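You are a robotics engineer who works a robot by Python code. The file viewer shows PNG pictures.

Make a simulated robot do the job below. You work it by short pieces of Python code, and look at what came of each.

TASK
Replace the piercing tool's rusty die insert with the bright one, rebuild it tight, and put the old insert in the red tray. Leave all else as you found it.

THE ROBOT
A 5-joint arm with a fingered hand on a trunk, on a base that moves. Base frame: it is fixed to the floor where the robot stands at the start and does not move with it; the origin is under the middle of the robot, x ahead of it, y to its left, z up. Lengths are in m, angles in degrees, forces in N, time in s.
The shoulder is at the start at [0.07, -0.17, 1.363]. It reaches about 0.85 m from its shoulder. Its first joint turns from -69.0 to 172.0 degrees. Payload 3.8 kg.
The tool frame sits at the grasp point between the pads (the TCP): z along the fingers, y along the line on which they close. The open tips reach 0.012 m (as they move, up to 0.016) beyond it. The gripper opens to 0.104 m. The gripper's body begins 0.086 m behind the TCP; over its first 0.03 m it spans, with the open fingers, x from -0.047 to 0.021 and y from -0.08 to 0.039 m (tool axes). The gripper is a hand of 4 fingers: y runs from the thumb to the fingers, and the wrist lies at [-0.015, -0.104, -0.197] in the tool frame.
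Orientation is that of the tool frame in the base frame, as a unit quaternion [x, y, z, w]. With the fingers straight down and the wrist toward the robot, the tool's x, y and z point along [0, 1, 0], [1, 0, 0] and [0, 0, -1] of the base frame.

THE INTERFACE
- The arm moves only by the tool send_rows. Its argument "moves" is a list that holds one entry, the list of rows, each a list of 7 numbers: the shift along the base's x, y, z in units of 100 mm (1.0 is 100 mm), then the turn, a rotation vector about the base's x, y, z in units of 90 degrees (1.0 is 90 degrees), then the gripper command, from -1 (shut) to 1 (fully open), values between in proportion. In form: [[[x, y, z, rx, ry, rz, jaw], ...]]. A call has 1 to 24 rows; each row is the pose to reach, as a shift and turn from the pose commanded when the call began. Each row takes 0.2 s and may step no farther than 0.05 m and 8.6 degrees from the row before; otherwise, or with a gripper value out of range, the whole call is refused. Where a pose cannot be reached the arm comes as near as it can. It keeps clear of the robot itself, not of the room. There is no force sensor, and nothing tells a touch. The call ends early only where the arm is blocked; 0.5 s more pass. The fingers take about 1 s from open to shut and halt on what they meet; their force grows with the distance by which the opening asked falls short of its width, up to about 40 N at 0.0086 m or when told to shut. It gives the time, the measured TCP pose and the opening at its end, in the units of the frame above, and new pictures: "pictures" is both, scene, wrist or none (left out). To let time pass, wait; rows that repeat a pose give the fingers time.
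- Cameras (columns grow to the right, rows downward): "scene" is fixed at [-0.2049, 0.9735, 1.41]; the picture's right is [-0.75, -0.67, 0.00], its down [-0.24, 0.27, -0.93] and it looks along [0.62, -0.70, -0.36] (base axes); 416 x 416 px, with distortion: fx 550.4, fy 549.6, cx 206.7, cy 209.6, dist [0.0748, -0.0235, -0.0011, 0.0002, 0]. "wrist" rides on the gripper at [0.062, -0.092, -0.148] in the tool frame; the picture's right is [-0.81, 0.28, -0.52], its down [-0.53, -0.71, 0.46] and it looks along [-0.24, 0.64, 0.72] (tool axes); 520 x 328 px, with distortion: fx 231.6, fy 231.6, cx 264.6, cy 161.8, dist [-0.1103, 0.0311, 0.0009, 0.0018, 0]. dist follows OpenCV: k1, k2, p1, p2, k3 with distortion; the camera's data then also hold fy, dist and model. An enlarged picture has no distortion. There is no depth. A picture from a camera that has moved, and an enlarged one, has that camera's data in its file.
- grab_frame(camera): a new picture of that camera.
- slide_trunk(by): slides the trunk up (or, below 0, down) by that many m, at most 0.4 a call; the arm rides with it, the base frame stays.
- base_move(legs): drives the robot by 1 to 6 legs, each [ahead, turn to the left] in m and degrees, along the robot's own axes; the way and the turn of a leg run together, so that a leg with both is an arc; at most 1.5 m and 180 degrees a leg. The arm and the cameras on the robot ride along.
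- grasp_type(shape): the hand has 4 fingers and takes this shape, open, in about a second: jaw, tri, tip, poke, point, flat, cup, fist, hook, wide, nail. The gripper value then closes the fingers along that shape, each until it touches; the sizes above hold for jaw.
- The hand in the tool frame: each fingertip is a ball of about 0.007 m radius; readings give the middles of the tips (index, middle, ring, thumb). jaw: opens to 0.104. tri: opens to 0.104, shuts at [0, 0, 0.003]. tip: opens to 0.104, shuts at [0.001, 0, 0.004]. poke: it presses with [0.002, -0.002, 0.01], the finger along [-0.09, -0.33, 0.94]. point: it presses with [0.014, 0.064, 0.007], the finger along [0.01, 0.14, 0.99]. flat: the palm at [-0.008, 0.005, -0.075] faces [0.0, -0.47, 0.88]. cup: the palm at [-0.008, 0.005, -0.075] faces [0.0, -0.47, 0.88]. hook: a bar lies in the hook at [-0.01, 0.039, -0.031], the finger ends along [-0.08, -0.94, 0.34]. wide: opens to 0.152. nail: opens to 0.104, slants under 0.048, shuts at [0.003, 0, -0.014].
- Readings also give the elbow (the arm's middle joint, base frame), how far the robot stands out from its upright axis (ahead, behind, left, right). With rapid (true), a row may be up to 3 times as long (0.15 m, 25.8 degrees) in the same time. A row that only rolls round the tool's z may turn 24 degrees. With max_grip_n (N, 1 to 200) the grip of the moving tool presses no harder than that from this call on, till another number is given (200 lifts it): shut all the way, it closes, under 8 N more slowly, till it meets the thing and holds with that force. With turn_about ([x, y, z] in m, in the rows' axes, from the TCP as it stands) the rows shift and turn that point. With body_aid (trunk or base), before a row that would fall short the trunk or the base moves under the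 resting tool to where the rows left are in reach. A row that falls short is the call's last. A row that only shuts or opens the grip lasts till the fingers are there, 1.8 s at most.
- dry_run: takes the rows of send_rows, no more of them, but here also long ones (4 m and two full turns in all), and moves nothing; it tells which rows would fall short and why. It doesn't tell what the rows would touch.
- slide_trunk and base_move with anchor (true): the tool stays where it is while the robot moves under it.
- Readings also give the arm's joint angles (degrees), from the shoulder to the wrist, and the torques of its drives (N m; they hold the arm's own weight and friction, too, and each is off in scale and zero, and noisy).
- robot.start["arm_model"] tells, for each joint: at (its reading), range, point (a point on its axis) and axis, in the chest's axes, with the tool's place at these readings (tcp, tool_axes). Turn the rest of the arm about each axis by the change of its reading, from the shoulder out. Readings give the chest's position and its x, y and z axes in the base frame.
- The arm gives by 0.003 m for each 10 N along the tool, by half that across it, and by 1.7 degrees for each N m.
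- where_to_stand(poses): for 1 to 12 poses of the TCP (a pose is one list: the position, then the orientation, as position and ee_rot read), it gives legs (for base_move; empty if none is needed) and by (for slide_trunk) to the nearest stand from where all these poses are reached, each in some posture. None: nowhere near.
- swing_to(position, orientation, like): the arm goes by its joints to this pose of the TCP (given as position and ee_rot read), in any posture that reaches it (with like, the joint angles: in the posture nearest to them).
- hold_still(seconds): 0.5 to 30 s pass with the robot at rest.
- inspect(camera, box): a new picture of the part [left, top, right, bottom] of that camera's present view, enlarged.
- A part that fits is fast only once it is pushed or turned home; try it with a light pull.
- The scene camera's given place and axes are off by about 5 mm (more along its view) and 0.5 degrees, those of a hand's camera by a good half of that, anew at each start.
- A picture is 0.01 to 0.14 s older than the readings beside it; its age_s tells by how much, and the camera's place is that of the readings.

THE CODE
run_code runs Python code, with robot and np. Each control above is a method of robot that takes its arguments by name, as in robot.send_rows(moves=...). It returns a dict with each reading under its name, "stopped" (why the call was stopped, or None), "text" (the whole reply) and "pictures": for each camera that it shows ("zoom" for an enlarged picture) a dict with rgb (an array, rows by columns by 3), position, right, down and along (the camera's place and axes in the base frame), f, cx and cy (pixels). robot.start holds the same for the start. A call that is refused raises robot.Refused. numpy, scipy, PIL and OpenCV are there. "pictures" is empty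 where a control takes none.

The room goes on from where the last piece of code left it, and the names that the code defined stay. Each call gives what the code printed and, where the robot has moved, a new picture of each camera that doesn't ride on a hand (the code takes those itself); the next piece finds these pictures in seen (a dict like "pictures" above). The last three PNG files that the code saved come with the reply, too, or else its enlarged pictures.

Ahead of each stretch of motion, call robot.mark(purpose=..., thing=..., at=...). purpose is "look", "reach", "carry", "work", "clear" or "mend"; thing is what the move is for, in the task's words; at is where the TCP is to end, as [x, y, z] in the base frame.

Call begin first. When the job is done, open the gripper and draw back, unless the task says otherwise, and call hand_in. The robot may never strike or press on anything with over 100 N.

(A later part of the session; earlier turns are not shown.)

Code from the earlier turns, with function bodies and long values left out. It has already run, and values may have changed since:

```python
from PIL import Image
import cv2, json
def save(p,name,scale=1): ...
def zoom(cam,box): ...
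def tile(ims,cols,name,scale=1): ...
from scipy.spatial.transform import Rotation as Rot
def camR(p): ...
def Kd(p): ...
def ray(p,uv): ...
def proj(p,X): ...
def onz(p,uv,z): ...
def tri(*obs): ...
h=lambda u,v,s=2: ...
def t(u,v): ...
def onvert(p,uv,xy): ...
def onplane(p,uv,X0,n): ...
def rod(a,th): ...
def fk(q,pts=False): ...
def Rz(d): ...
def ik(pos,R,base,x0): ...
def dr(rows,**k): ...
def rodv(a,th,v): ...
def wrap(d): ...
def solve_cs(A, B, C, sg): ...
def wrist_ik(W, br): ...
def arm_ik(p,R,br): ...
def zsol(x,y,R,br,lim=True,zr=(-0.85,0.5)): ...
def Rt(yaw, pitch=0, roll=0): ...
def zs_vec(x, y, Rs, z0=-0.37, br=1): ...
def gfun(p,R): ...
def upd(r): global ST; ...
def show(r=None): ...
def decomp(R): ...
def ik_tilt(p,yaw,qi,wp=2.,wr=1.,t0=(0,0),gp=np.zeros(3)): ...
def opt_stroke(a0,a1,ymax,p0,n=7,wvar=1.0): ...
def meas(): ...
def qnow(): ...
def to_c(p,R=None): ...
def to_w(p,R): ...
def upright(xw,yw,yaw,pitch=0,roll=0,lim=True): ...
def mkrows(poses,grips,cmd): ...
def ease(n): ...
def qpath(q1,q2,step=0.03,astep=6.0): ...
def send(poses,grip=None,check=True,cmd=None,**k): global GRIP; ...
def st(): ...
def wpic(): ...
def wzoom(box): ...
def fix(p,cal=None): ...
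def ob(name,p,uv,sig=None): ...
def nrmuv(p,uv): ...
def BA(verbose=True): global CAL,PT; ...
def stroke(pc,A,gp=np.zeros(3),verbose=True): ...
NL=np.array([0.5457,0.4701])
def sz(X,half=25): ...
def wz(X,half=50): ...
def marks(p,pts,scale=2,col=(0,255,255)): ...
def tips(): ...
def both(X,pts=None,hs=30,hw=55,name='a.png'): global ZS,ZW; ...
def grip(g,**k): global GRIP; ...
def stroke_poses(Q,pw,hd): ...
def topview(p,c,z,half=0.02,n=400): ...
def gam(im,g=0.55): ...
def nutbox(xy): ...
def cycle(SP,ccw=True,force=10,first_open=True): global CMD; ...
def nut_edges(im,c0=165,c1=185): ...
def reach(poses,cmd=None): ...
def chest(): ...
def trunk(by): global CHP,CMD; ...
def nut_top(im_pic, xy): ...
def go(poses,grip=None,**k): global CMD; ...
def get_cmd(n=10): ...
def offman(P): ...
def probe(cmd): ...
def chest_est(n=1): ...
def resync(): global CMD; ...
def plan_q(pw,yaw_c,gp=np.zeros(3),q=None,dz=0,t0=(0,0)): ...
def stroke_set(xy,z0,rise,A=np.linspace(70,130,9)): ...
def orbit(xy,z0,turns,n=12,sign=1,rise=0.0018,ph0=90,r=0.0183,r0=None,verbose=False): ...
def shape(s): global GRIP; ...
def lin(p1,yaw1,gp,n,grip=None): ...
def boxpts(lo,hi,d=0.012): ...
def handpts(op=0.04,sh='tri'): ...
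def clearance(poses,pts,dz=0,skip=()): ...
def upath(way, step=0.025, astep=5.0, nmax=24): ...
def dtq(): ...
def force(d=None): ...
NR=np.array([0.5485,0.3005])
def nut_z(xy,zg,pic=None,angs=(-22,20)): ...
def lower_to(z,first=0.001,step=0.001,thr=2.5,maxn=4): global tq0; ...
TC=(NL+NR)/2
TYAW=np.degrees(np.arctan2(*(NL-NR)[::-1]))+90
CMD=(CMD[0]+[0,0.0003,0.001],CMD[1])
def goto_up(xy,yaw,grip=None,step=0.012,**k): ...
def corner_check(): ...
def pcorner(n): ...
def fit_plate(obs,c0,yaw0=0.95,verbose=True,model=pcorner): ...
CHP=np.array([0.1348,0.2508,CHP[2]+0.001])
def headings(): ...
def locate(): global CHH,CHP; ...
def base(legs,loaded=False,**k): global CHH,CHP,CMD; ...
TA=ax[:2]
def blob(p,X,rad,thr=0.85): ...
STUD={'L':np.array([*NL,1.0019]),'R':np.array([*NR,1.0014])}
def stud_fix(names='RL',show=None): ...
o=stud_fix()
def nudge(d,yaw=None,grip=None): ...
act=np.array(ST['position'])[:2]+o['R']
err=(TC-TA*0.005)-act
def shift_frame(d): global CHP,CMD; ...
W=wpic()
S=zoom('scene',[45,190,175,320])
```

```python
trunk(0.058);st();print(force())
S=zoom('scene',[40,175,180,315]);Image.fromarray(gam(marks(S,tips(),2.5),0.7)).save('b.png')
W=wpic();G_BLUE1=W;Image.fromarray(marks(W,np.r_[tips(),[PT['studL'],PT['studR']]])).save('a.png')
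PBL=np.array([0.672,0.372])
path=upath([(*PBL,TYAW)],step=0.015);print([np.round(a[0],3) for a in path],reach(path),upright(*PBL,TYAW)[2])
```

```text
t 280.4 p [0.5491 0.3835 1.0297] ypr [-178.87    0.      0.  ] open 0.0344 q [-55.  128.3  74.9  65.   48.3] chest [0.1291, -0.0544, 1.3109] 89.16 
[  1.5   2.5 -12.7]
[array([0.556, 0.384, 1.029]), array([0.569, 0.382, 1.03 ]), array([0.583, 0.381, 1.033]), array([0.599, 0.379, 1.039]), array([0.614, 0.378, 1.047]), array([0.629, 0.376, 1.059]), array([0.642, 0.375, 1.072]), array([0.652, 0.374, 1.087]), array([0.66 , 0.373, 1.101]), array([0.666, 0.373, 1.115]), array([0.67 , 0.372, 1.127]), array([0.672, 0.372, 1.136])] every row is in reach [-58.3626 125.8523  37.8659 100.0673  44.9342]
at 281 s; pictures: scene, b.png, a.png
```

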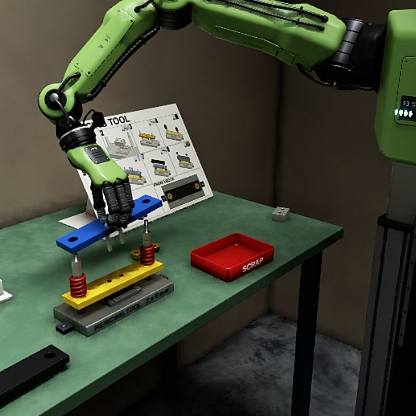

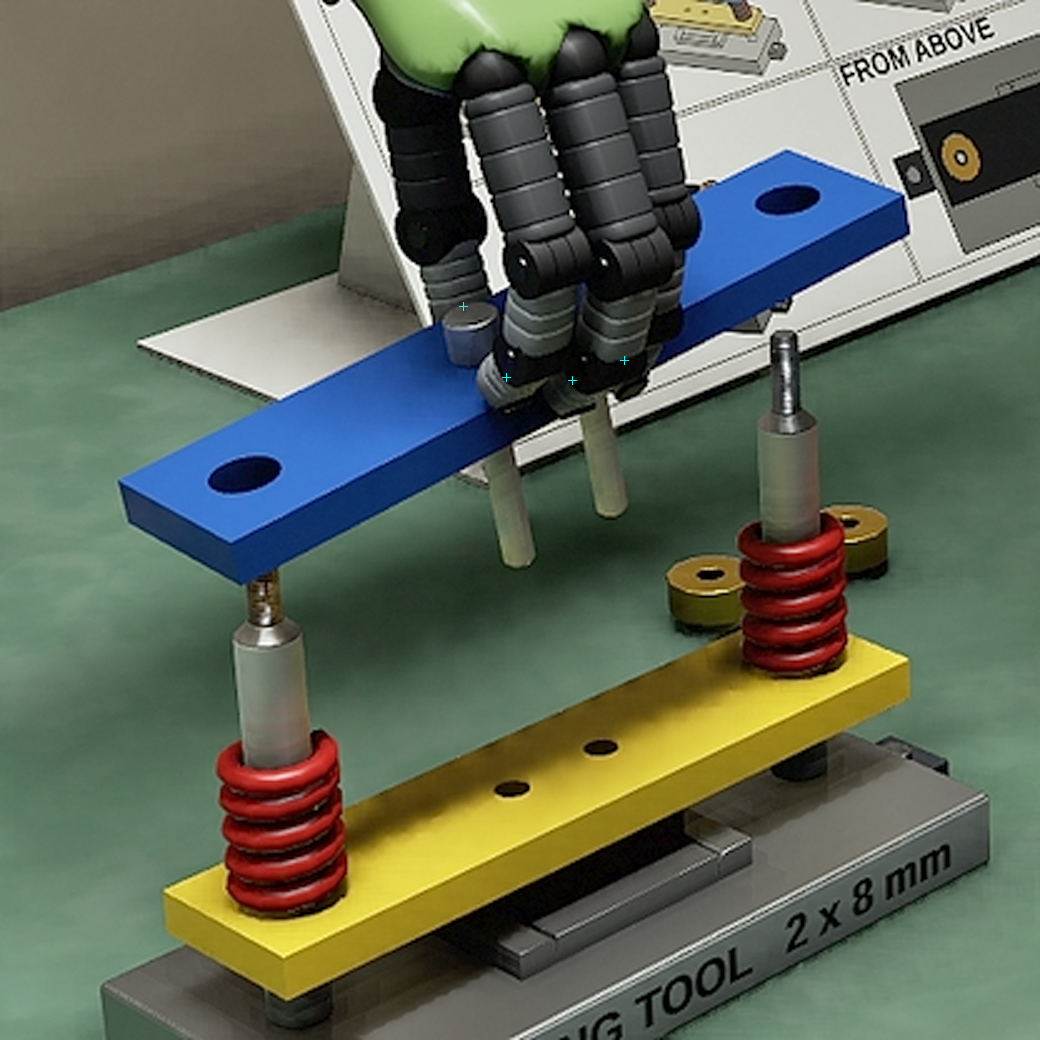

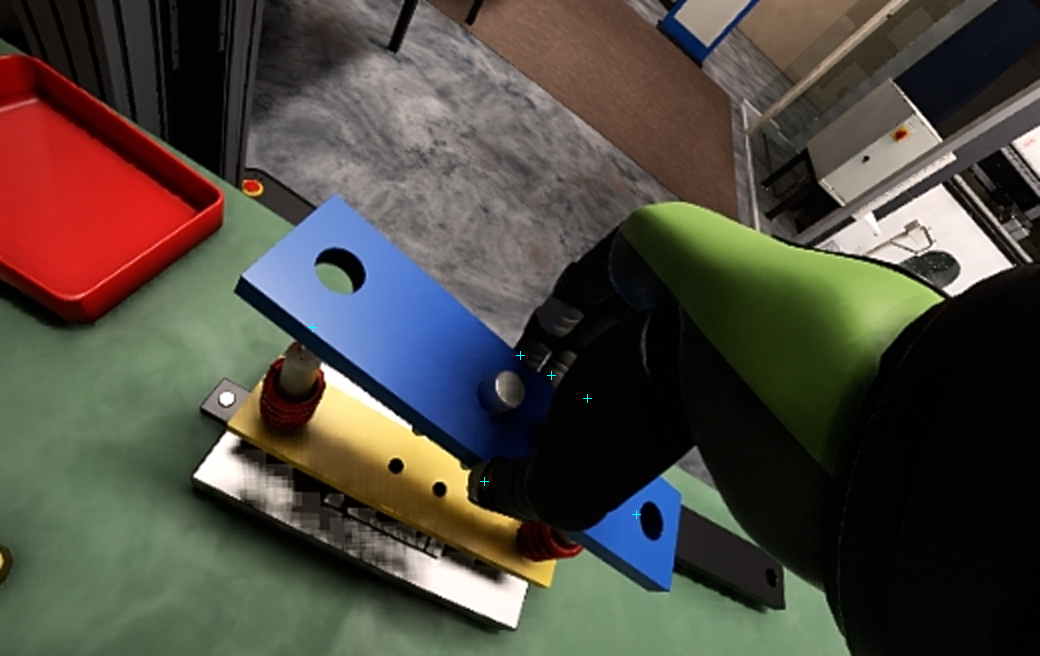

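```python
obs=[(S,n,h(u,v,2.5)) for n,(u,v) in dict(FL=(232,543),BL=(119,483),FR=(903,194),BR=(788,150),FLb=(241,587),FRb=(910,233),holeL=(244,473),holeR=(787,199)).items()]
obs+=[(W,n,h(u,v)) for n,(u,v) in dict(FR=(336,194),BR=(241,275),BL=(671,590),FL=(681,493),holeR=(340,271),holeL=(652,521)).items()]
x=fit_plate(obs,[*TC,1.03]);print(ST['fingertips'],meas()[0])
R=Rot.from_euler('xyz',x[3:],degrees=True).as_matrix();print('left end bottom',x[:3]+R@np.array([0,0.105,-0.012]),x[:3]+R@np.array([0.024,0.095,-0.012]))
print((tips()-x[:3])@R)
```

```text
plate top centre [0.5482 0.3848 1.028 ] rx(L up) ry(front up) yaw [-8.42 -0.07 -2.26] res mm 1.05 [0.4 0.5 0.1 1.1 0.1 0.6 0.9 0.5 0.8 0.9 0.2 1.  1.1 0.6]
[[0.0059, 0.0278, 0.0043], [-0.0109, 0.028, 0.0043], [-0.0279, 0.0238, -0.0007], [0.002, -0.0287, 0.0035]] [0.5491 0.3835 1.0297]
left end bottom [0.5522 0.4869 1.0008] [0.5758 0.476  1.0023]
[[-0.0264 -0.0084 -0.0039]
 [-0.0276  0.0082 -0.0014]
 [-0.0244  0.0245  0.0061]
 [ 0.0298 -0.0013 -0.0021]]
at 281 s; pictures: none, as the robot has not moved
```

```python
robot.mark(purpose='mend',thing='set blue punch plate back on the posts to regrip',at=[*TC,0.958])
goto_up(CMD[0][:2]+[-0.001,0.0003],TYAW+3.0);st();print(ST['fingertips'],force())
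S=zoom('scene',[40,175,180,315]);Image.fromarray(gam(marks(S,tips(),2.5),0.7)).save('b.png')
W=wpic();Image.fromarray(marks(W,np.r_[tips(),[PT['studL'],PT['studR']]])).save('a.png')
```

```text
t 281.6 p [0.5485 0.3826 1.03  ] ypr [-176.11    0.08   -0.08] open 0.0337 q [-55.9 129.3  74.   66.7  46. ] chest [0.1294, -0.0568, 1.3137] 89.16 
[[0.008, 0.0264, 0.0046], [-0.0109, 0.028, 0.0043], [-0.028, 0.0242, -0.0003], [-0.0006, -0.0294, 0.003]] [  3.4  -0.2 -12.3]
at 282 s; pictures: scene, b.png, a.png
```

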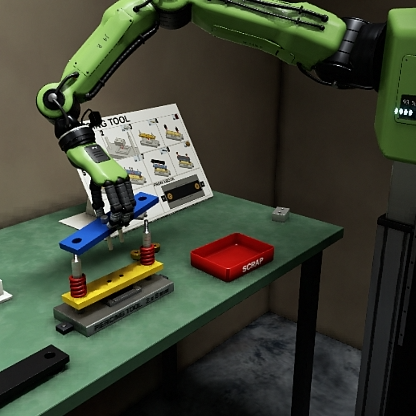

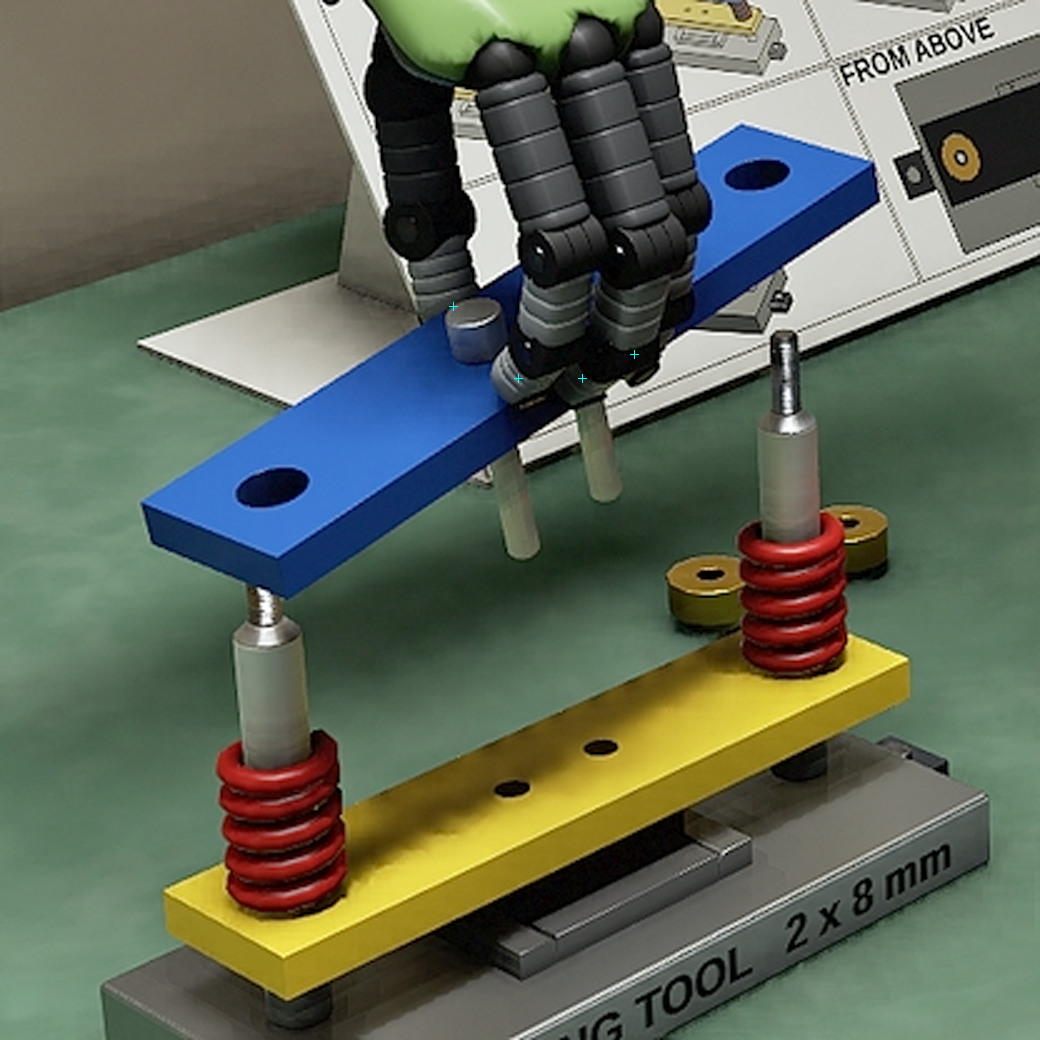

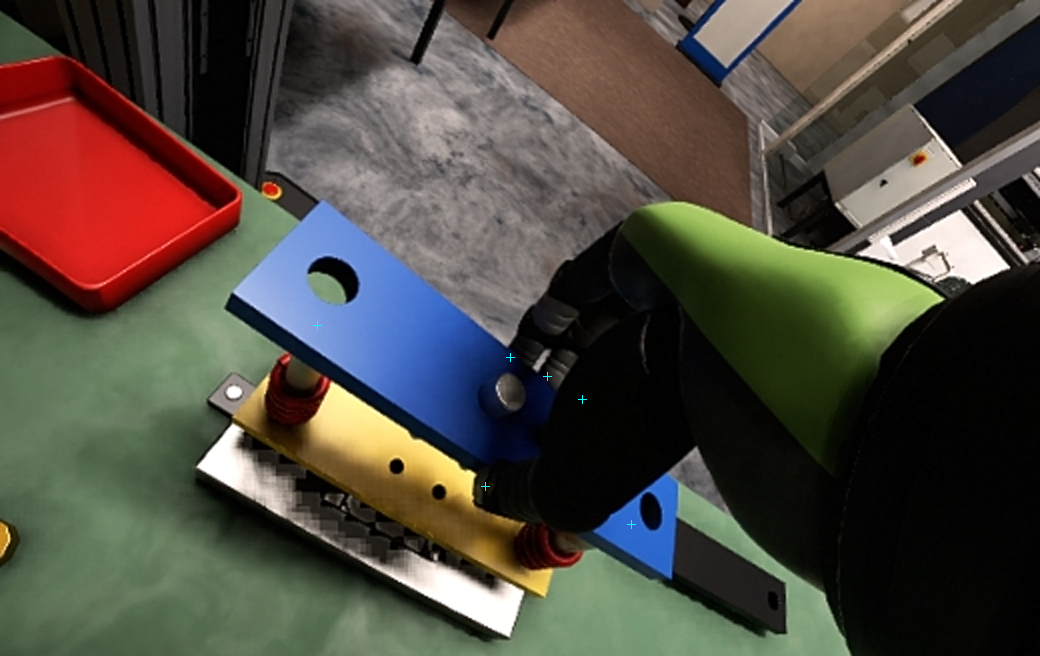

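```python
obs=[(S,n,h(u,v,2.5)) for n,(u,v) in dict(FL=(278,558),BL=(142,503),FR=(873,164),BR=(742,124),FLb=(288,602),FRb=(880,200),holeL=(272,487),holeR=(756,174)).items()]
obs+=[(W,n,h(u,v)) for n,(u,v) in dict(FR=(322,199),BR=(232,292),BL=(672,579),holeR=(333,280),holeL=(651,511)).items()]
def rep(x):
    R=Rot.from_euler('xyz',x[3:],degrees=True).as_matrix()
    for n,s,P in (('L',1,NL),('R',-1,NR)):
        X=x[:3]+R@np.array([0,s*0.085,-0.012]);print('hole',n,'bottom - stud',(X[:2]-P).round(4),'z',X[2].round(4))
    print('tips in plate',(tips()-x[:3])@R)
x=fit_plate(obs,[*TC,1.03]);rep(x)
```

```text
plate top centre [0.548  0.3853 1.0305] rx(L up) ry(front up) yaw [-10.13  -0.73   4.9 ] res mm 1.07 [0.5 0.7 0.5 0.6 0.4 0.6 0.5 0.2 0.3 0.5 1.2 0.4 0.8]
hole L bottom - stud [-0.0043 -0.0035] z 1.0038
hole R bottom - stud [ 0.0068 -0.0006] z 1.0337
tips in plate [[-0.0263 -0.0093 -0.0066]
 [-0.0276  0.0093 -0.0029]
 [-0.0234  0.0252  0.0046]
 [ 0.0296 -0.002  -0.0043]]
at 282 s; pictures: none, as the robot has not moved
```

```python
goto_up(CMD[0][:2]+[-0.0008,0.0012],TYAW+0.5);st();zc=CMD[0][2];print(zc)
def blue_corners(S,W):
    pass
def plate_overlay(p,x,scale,name,g=0.7):
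    R=Rot.from_euler('xyz',x[3:],degrees=True).as_matrix()
    P=[x[:3]+R@pcorner(n) for n in ('FL','BL','FR','BR','FLb','FRb','holeL','holeR')]
    Image.fromarray(gam(marks(p,P,scale),g)).save(name)
S=zoom('scene',[40,175,180,315]);W=wpic()
xg=np.array([0.5472,0.3863,1.0305+(ST['position'][2]-1.03),-10.1,-0.7,0.95])
plate_overlay(S,xg,2.5,'b.png');plate_overlay(W,xg,2,'a.png',1)
```

```text
t 282.4 p [0.5456 0.3838 1.0321] ypr [-178.54    0.      0.  ] open 0.0339 q [-54.9 128.6  75.   65.2  48.3] chest [0.1295, -0.0549, 1.3148] 89.16 
1.0318485331668001
at 282 s; pictures: scene, b.png, a.png
```

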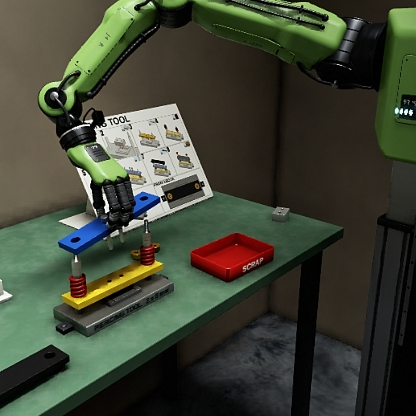

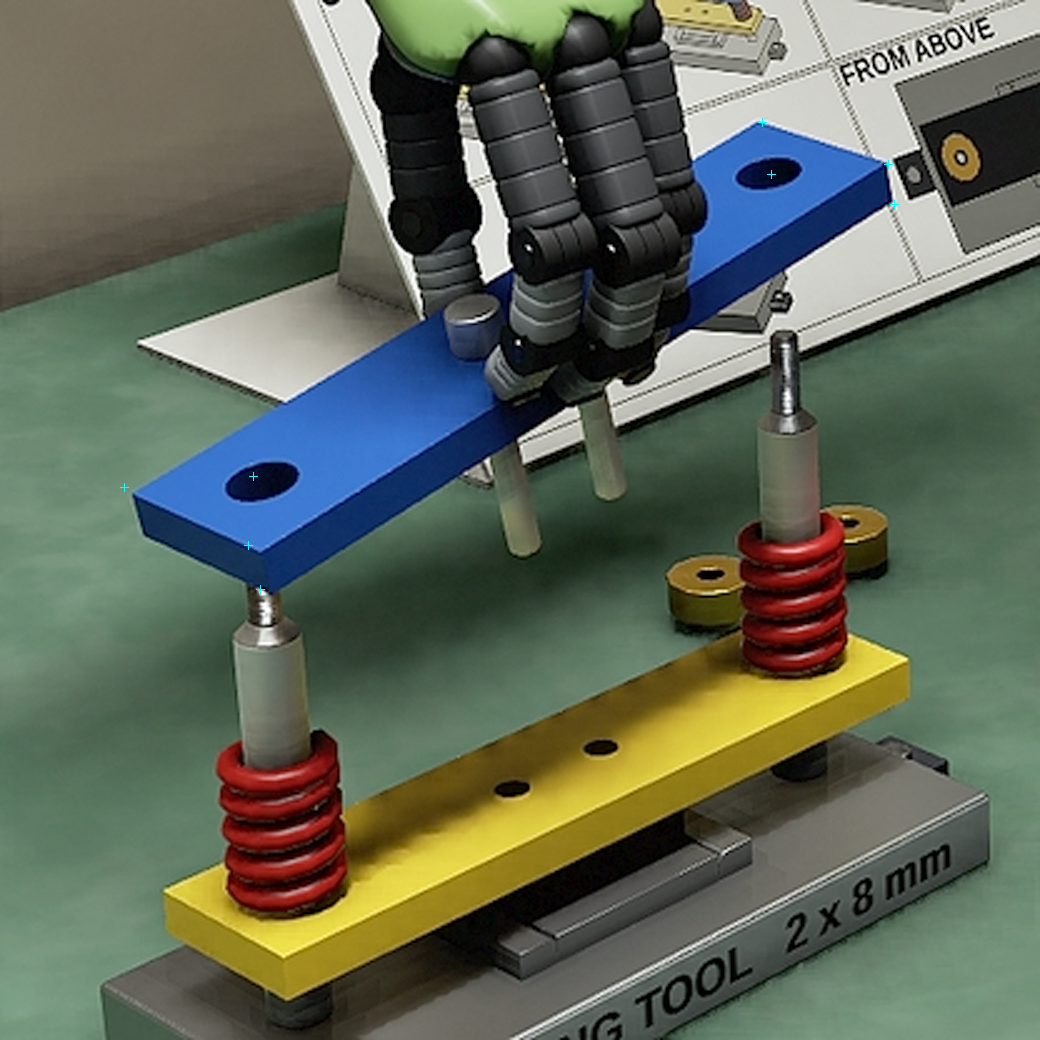

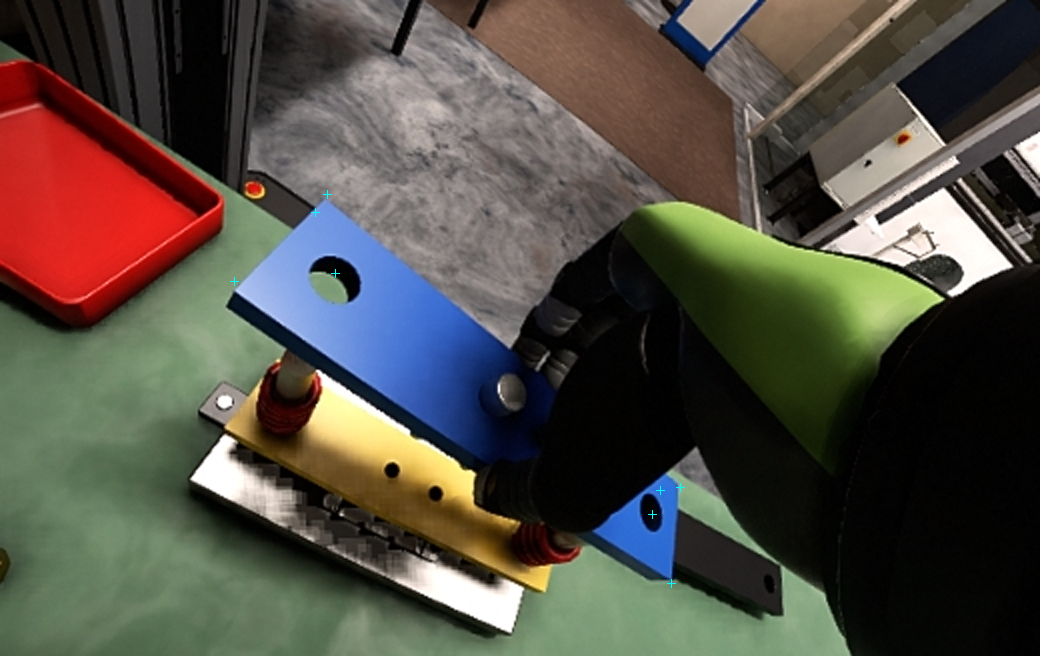

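```python
ims=[]
for d in (0.018,0.02):
    trunk(-d);st();print(force(),ST['fingertips'])
    ims.append(gam(zoom('scene',[40,185,180,325])['rgb'],0.7))
    if force()[2]>0: break
tile(ims,2,'a.png',2)
```

```text
t 283.3 p [0.5462 0.3853 1.015 ] ypr [-178.54    0.      0.  ] open 0.0339 q [-54.8 128.6  74.8  65.5  48.3] chest [0.1281, -0.0565, 1.2952] 89.16 
[ 4.1  0.1 -9.4] [[0.0075, 0.0278, 0.0032], [-0.0109, 0.028, 0.0043], [-0.028, 0.0242, -0.0003], [0.0007, -0.0297, 0.0033]]
t 284.2 p [0.5468 0.3859 0.9943] ypr [-178.38    0.     -0.16] open 0.0334 q [-54.8 128.6  74.8  65.4  48.2] chest [0.1284, -0.0555, 1.2736] 89.16 
[  3.8   4.7 -11.4] [[0.0083, 0.0265, 0.0045], [-0.0109, 0.028, 0.0043], [-0.0278, 0.0247, -0.0007], [0.0007, -0.0297, 0.0033]]
at 284 s; pictures: scene, a.png
```

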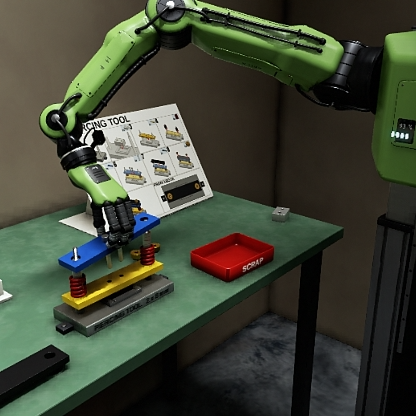

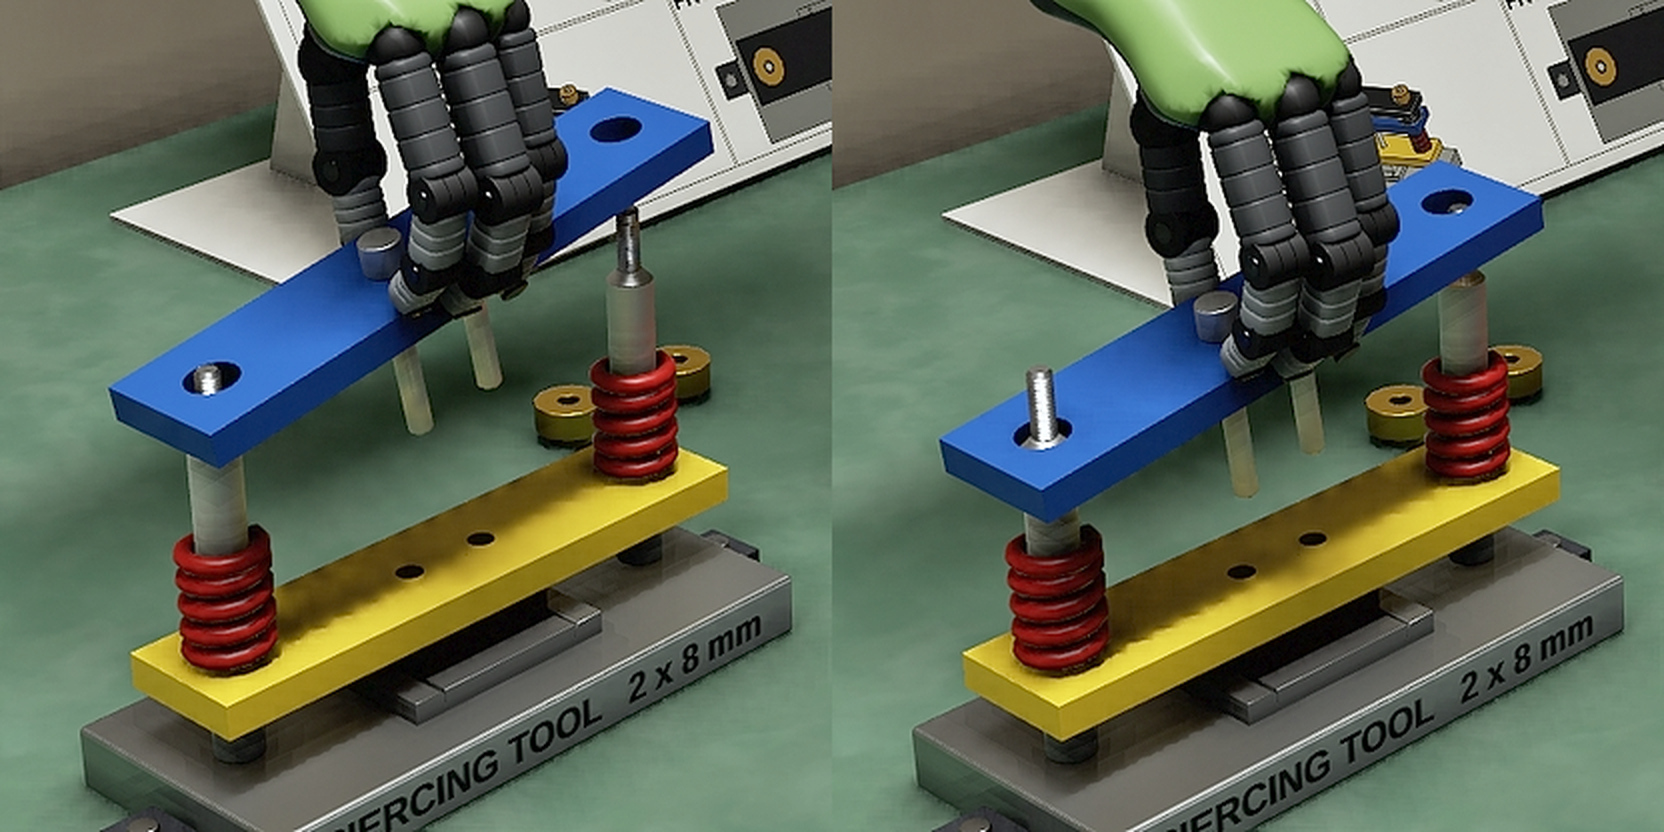

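```python
ims=[]
for d in (0.018,0.0175):
    trunk(-d);st();print(CMD[0],force(),ST['fingertips'])
    ims.append(gam(zoom('scene',[40,195,180,335])['rgb'],0.7))
    if force()[2]>5: break
tile(ims,2,'a.png',2)
```

```text
t 285.1 p [0.5467 0.3846 0.9766] ypr [-178.38    0.     -0.32] open 0.0334 q [-54.7 128.5  75.   65.1  48.1] chest [0.1279, -0.0547, 1.2563] 89.16 
[0.5453 0.386  0.9758] [  3.3   3.9 -10.5] [[0.0085, 0.028, 0.0041], [-0.0109, 0.028, 0.0043], [-0.0278, 0.0247, -0.0007], [0.0014, -0.029, 0.003]]
t 285.9 p [0.5448 0.3852 0.9612] ypr [-178.21   -0.39   -0.74] open 0.0338 q [-54.2 128.4  75.   65.5  48. ] chest [0.1276, -0.0566, 1.2388] 89.16 
[0.5453 0.386  0.9583] [ 2.1  0.2 -1.4] [[0.0085, 0.028, 0.0041], [-0.0109, 0.028, 0.0043], [-0.0271, 0.0238, -0.0003], [0.0014, -0.029, 0.003]]
at 286 s; pictures: scene, a.png
```

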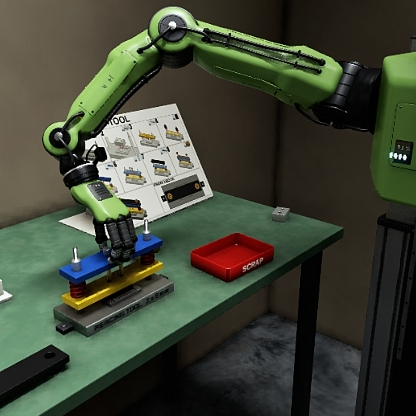

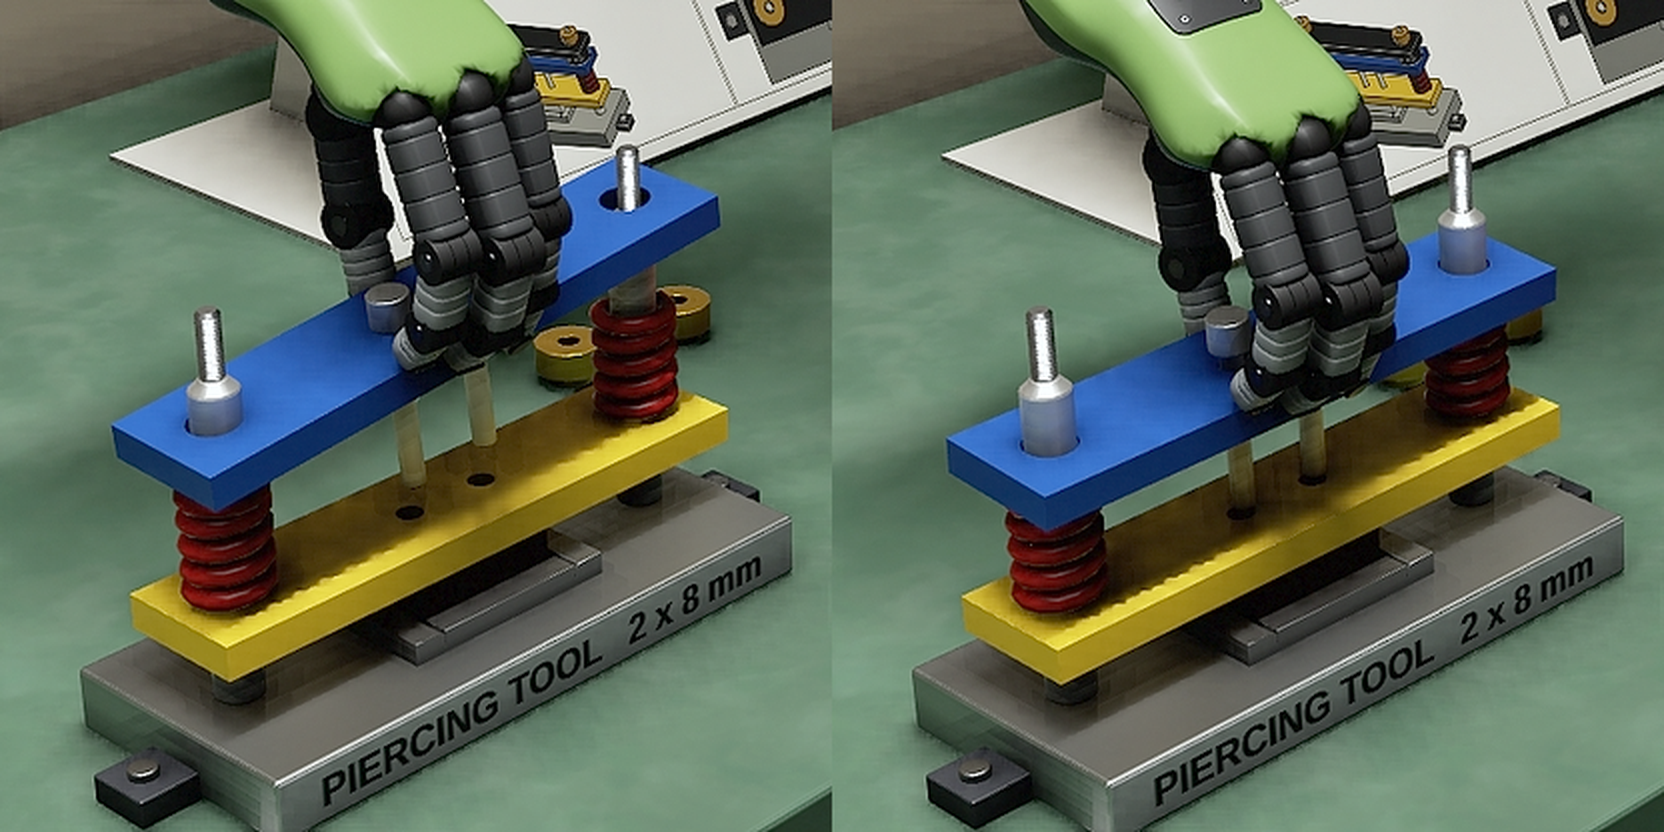

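```python
grip(0.35);trunk(0.04);shape('tri');resync()
goto_up(TC+TA*0.0002,TYAW,grip=0.3);st();o=stud_fix('R')
S=zoom('scene',[75,215,155,295]);Image.fromarray(gam(marks(S,tips(),2.5),0.7)).save('b.png')
```

```text
resync: dp [ 0.0013 -0.001  -0.0025] drot [ 0.14 -0.07  0.15] off [ 0.0007 -0.0003] chest est-CHP [-0.0015  0.0003  0.0039] [-0.0018 -0.0011  0.0037]
t 290.1 p [0.5459 0.3845 1.0002] ypr [-179.19    0.08   -0.08] open 0.068 q [-54.5 128.5  74.8  65.3  49.1] chest [0.1272, -0.0572, 1.2779] 89.16 
stud R dia 0.0063 true hand - read hand [0.0019 0.    ] -> TCP [0.5478 0.3845] cmd [0.5471 0.3855]
at 290 s; pictures: scene, b.png
```

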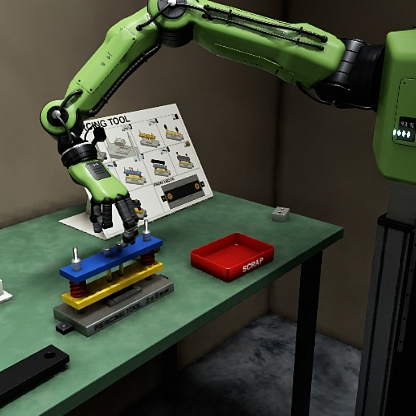

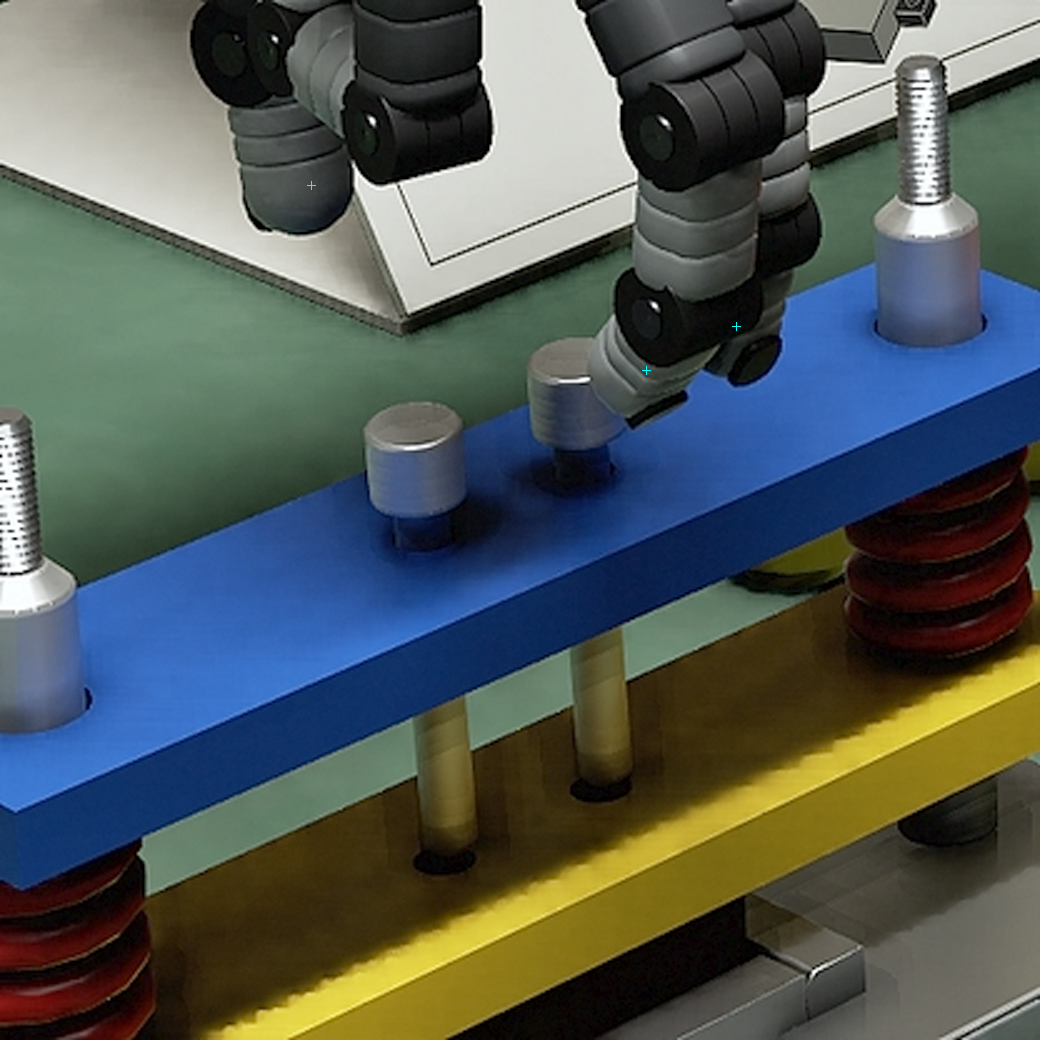

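```python
def zact(): return 0.5*(ST['position'][2]+ST['chest position'][2]+fk(qnow())[0][2])
def zsync():
    d=0.5*(ST['chest position'][2]+chest_est()[2])-CHP[2];shift_frame([0,0,d])
zsync();print(zact(),CMD[0])
trunk(0.9568-zact());st();print(zact(),tips()[:,2])
robot.mark(purpose='carry',thing='blue punch plate with its punches off the posts',at=[*TC,1.03])
grip(-1,max_grip_n=36);st();print(ST['fingertips']);tq0=np.array(ST['joint torques'])
G_BLUE0=wpic()
trunk(0.024);st();print(CMD[0],force(),ST['fingertips'])
S=zoom('scene',[40,185,180,325]);W=wpic()
xg=np.array([*TC,zact()+0.0017,0,0,0.95])
plate_overlay(S,xg,2.5,'b.png');plate_overlay(W,xg,2,'a.png',1)
```

```text
1.0001774774986067 [0.5471 0.3855 1.001 ]
t 291.2 p [0.5461 0.3863 0.9578] ypr [-179.19    0.16   -0.16] open 0.067 q [-54.4 128.6  74.8  65.3  49.1] chest [0.1275, -0.0552, 1.2345] 89.16 
0.9577305315427955 [0.9539 0.9537 1.0131 0.9544]
t 292.9 p [0.5466 0.3853 0.9573] ypr [-179.19    0.16   -0.16] open 0.0363 q [-54.5 128.5  74.8  65.3  49. ] chest [0.1278, -0.0551, 1.2346] 89.16 
[[0.0083, 0.0282, 0.0037], [-0.0079, 0.0287, 0.0037], [-0.0254, -0.0073, -0.0604], [-0.0001, -0.0284, 0.0029]]
t 293.9 p [0.5473 0.3858 0.9799] ypr [-179.35    0.      0.  ] open 0.0348 q [-54.8 128.3  75.1  64.7  48.8] chest [0.1282, -0.054, 1.2632] 89.16 
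[0.5471 0.3855 0.9816] [ -0.9   2.4 -12.6] [[0.0083, 0.0282, 0.0037], [-0.0079, 0.0287, 0.0037], [-0.0247, -0.0054, -0.0655], [-0.0001, -0.0284, 0.0029]]
at 294 s; pictures: scene, b.png, a.png
```

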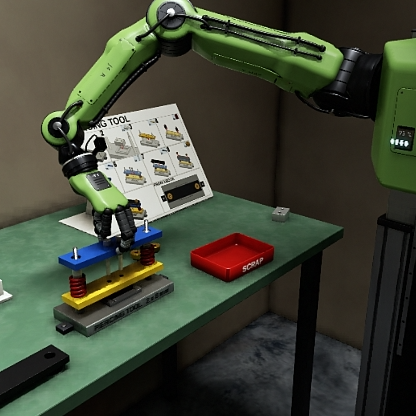

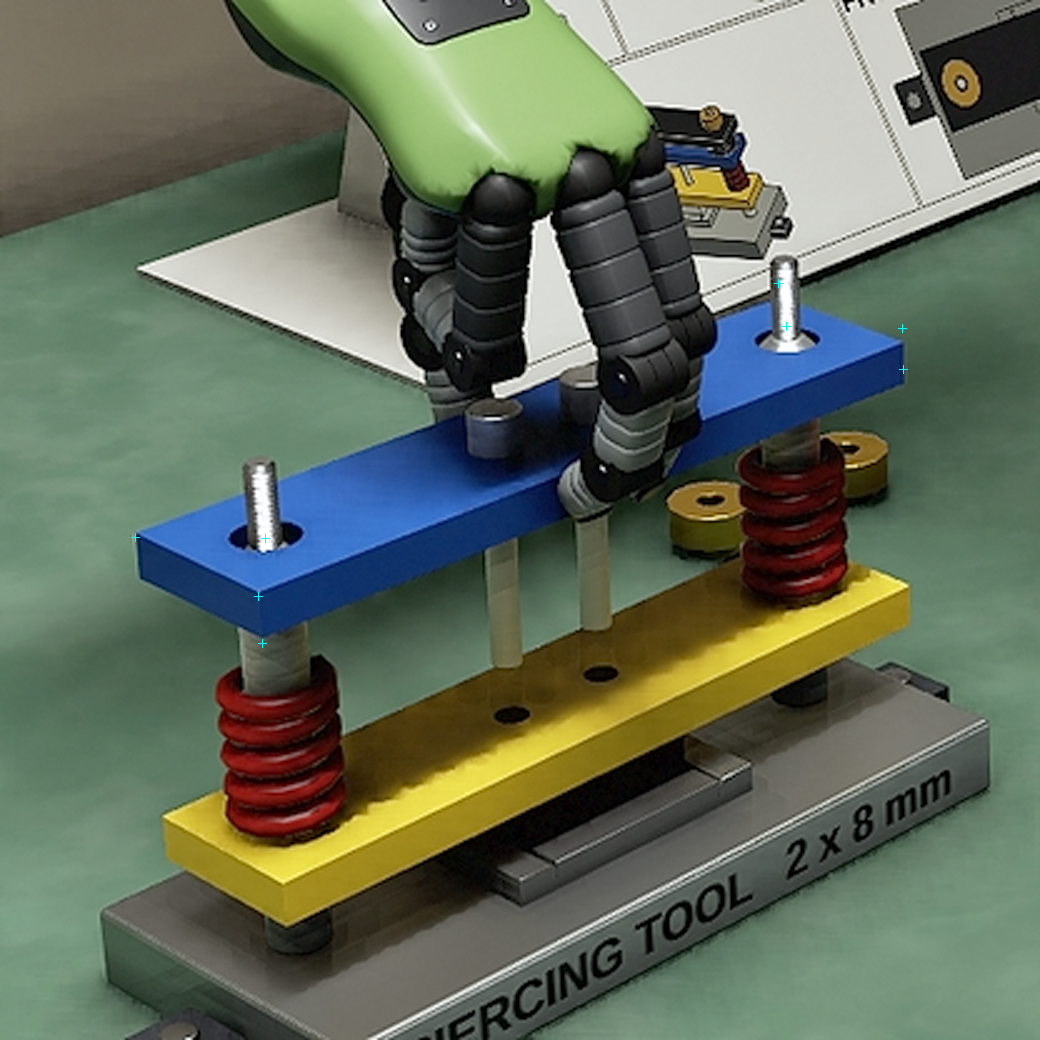

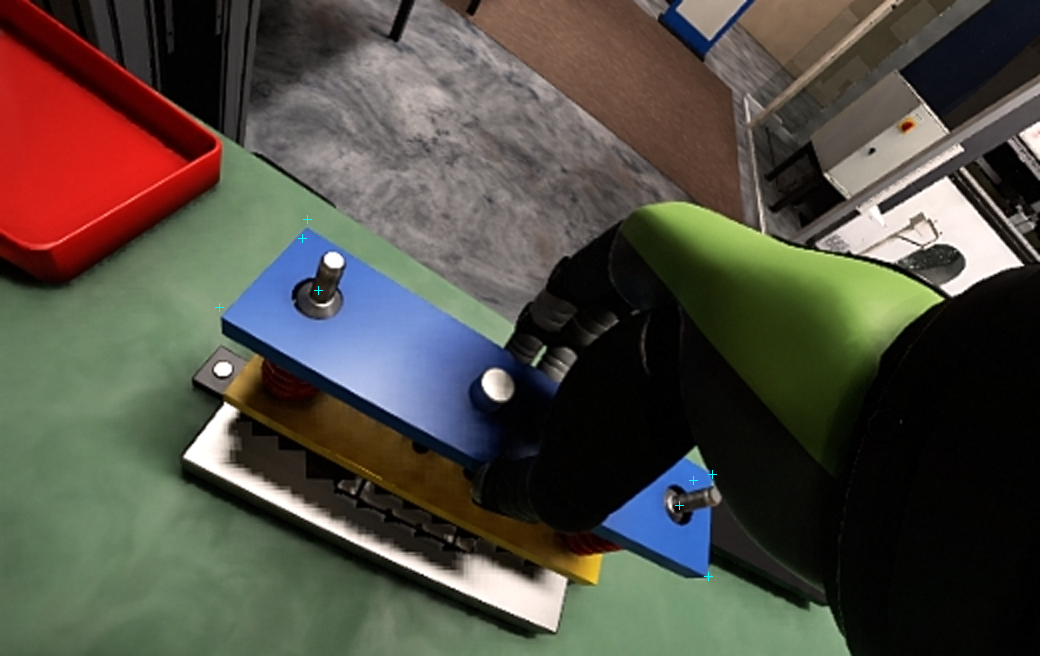

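```python
trunk(0.05);st();print(force())
PBL=np.array([0.666,0.365])
robot.mark(purpose='carry',thing='blue punch plate to the table behind the tool',at=[*PBL,0.861])
path=upath([(*PBL,TYAW)],step=0.015);print([np.round(a[0],3) for a in path][::2],reach(path),upright(*PBL,TYAW)[2])
if min(a[0][2] for a in path)>1.024:
    go(path);st();tq0=np.array(ST['joint torques'])
    trunk(0.914-zact());st()
    S=zoom('scene',[10,215,150,355]);W=wpic()
    xg=np.array([*ST['position'][:2],zact()+0.0012,0,0,0.95])
    plate_overlay(S,xg,2.5,'b.png');plate_overlay(W,xg,2,'a.png',1)
```

```text
t 295.2 p [0.5473 0.3849 1.0286] ypr [-179.19   -0.08    0.08] open 0.0348 q [-54.6 128.4  74.9  65.2  48.9] chest [0.1292, -0.0549, 1.3092] 89.16 
[  0.1  -0.1 -13.7]
[array([0.556, 0.384, 1.03 ]), array([0.583, 0.379, 1.03 ]), array([0.615, 0.374, 1.04 ]), array([0.643, 0.369, 1.059]), array([0.661, 0.366, 1.08 ])] every row is in reach [-60.4987 124.2395  44.3406  92.3659  42.5554]
t 298.2 p [0.6654 0.3656 1.0859] ypr [-179.19    0.16    0.33] open 0.0347 q [-60.7 124.4  44.3  92.2  42.8] chest [0.1292, -0.0553, 1.3093] 89.16 
t 300.9 p [0.6654 0.3656 0.9159] ypr [-179.35    0.16    0.33] open 0.0347 q [-60.6 124.5  44.5  92.   42.9] chest [0.1285, -0.0545, 1.1386] 89.16
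at 301 s; pictures: scene, b.png, a.png
```

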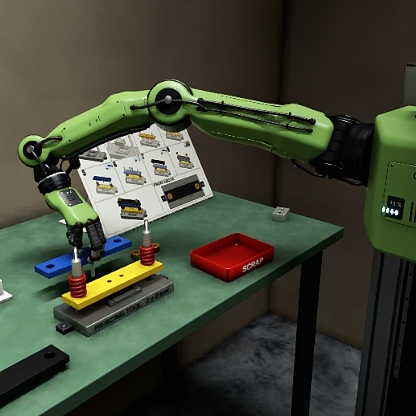

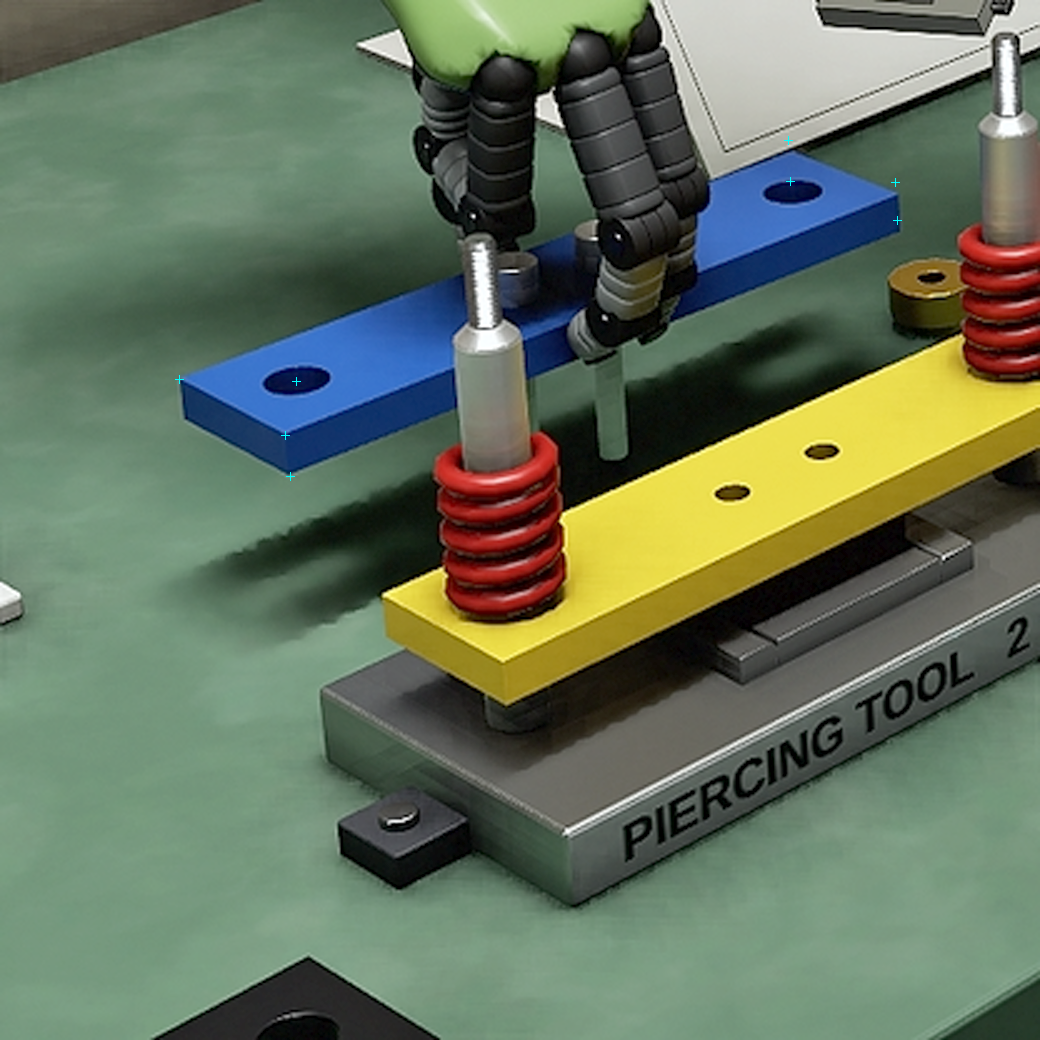

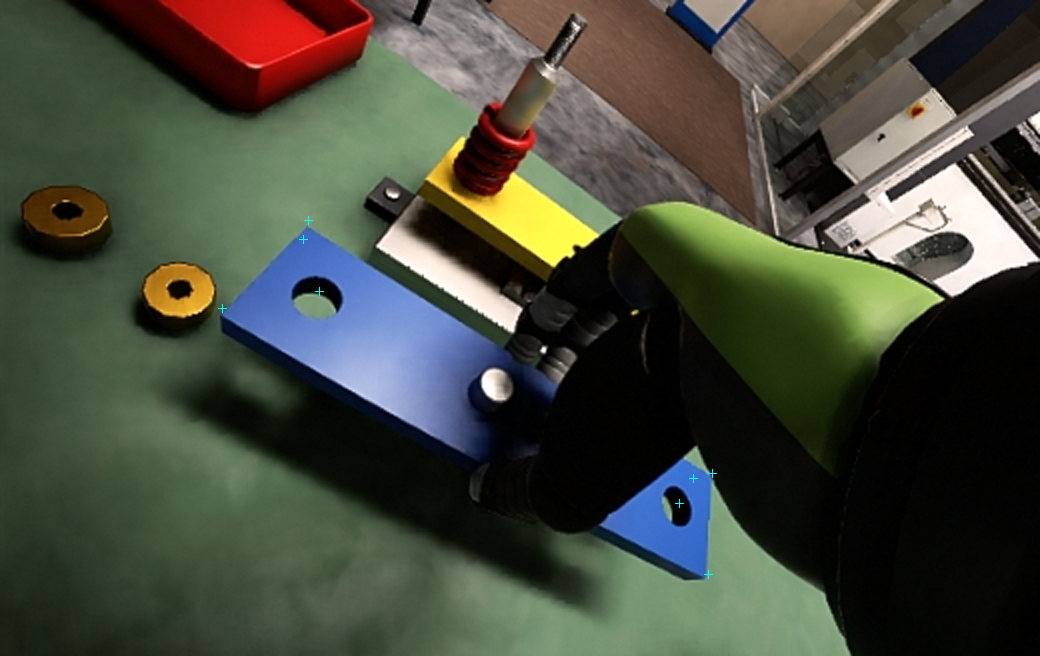

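```python
ims=[];tq0=np.array(ST['joint torques'])
for d in (0.022,0.018):
    trunk(-d);st();print(zact(),force(),ST['fingertips'])
    ims.append(gam(zoom('scene',[45,225,125,305])['rgb'],0.7))
    if force()[2]>7: break
tile(ims,2,'a.png',2)
W=wz(meas()[0],70);save(W,'b.png',2)
```

```text
t 301.9 p [0.6652 0.3659 0.8932] ypr [-179.35    0.08    0.24] open 0.0347 q [-60.6 124.5  44.3  92.2  42.9] chest [0.1288, -0.0569, 1.1152] 89.16 
0.8938660403124679 [-0.4 -0.   1. ] [[0.0083, 0.0282, 0.0037], [-0.0079, 0.0287, 0.0037], [-0.0261, -0.0046, -0.0649], [-0.0001, -0.0284, 0.0029]]
t 302.8 p [0.6645 0.3651 0.876 ] ypr [-179.35    0.08    0.24] open 0.0347 q [-60.6 124.4  44.4  92.2  42.9] chest [0.128, -0.0549, 1.0983] 89.16 
0.8765228096485834 [ 0.1 -0.1  1. ] [[0.0083, 0.0282, 0.0037], [-0.0079, 0.0287, 0.0037], [-0.0261, -0.0046, -0.0649], [-0.0001, -0.0284, 0.0029]]
at 303 s; pictures: scene, a.png, b.png
```

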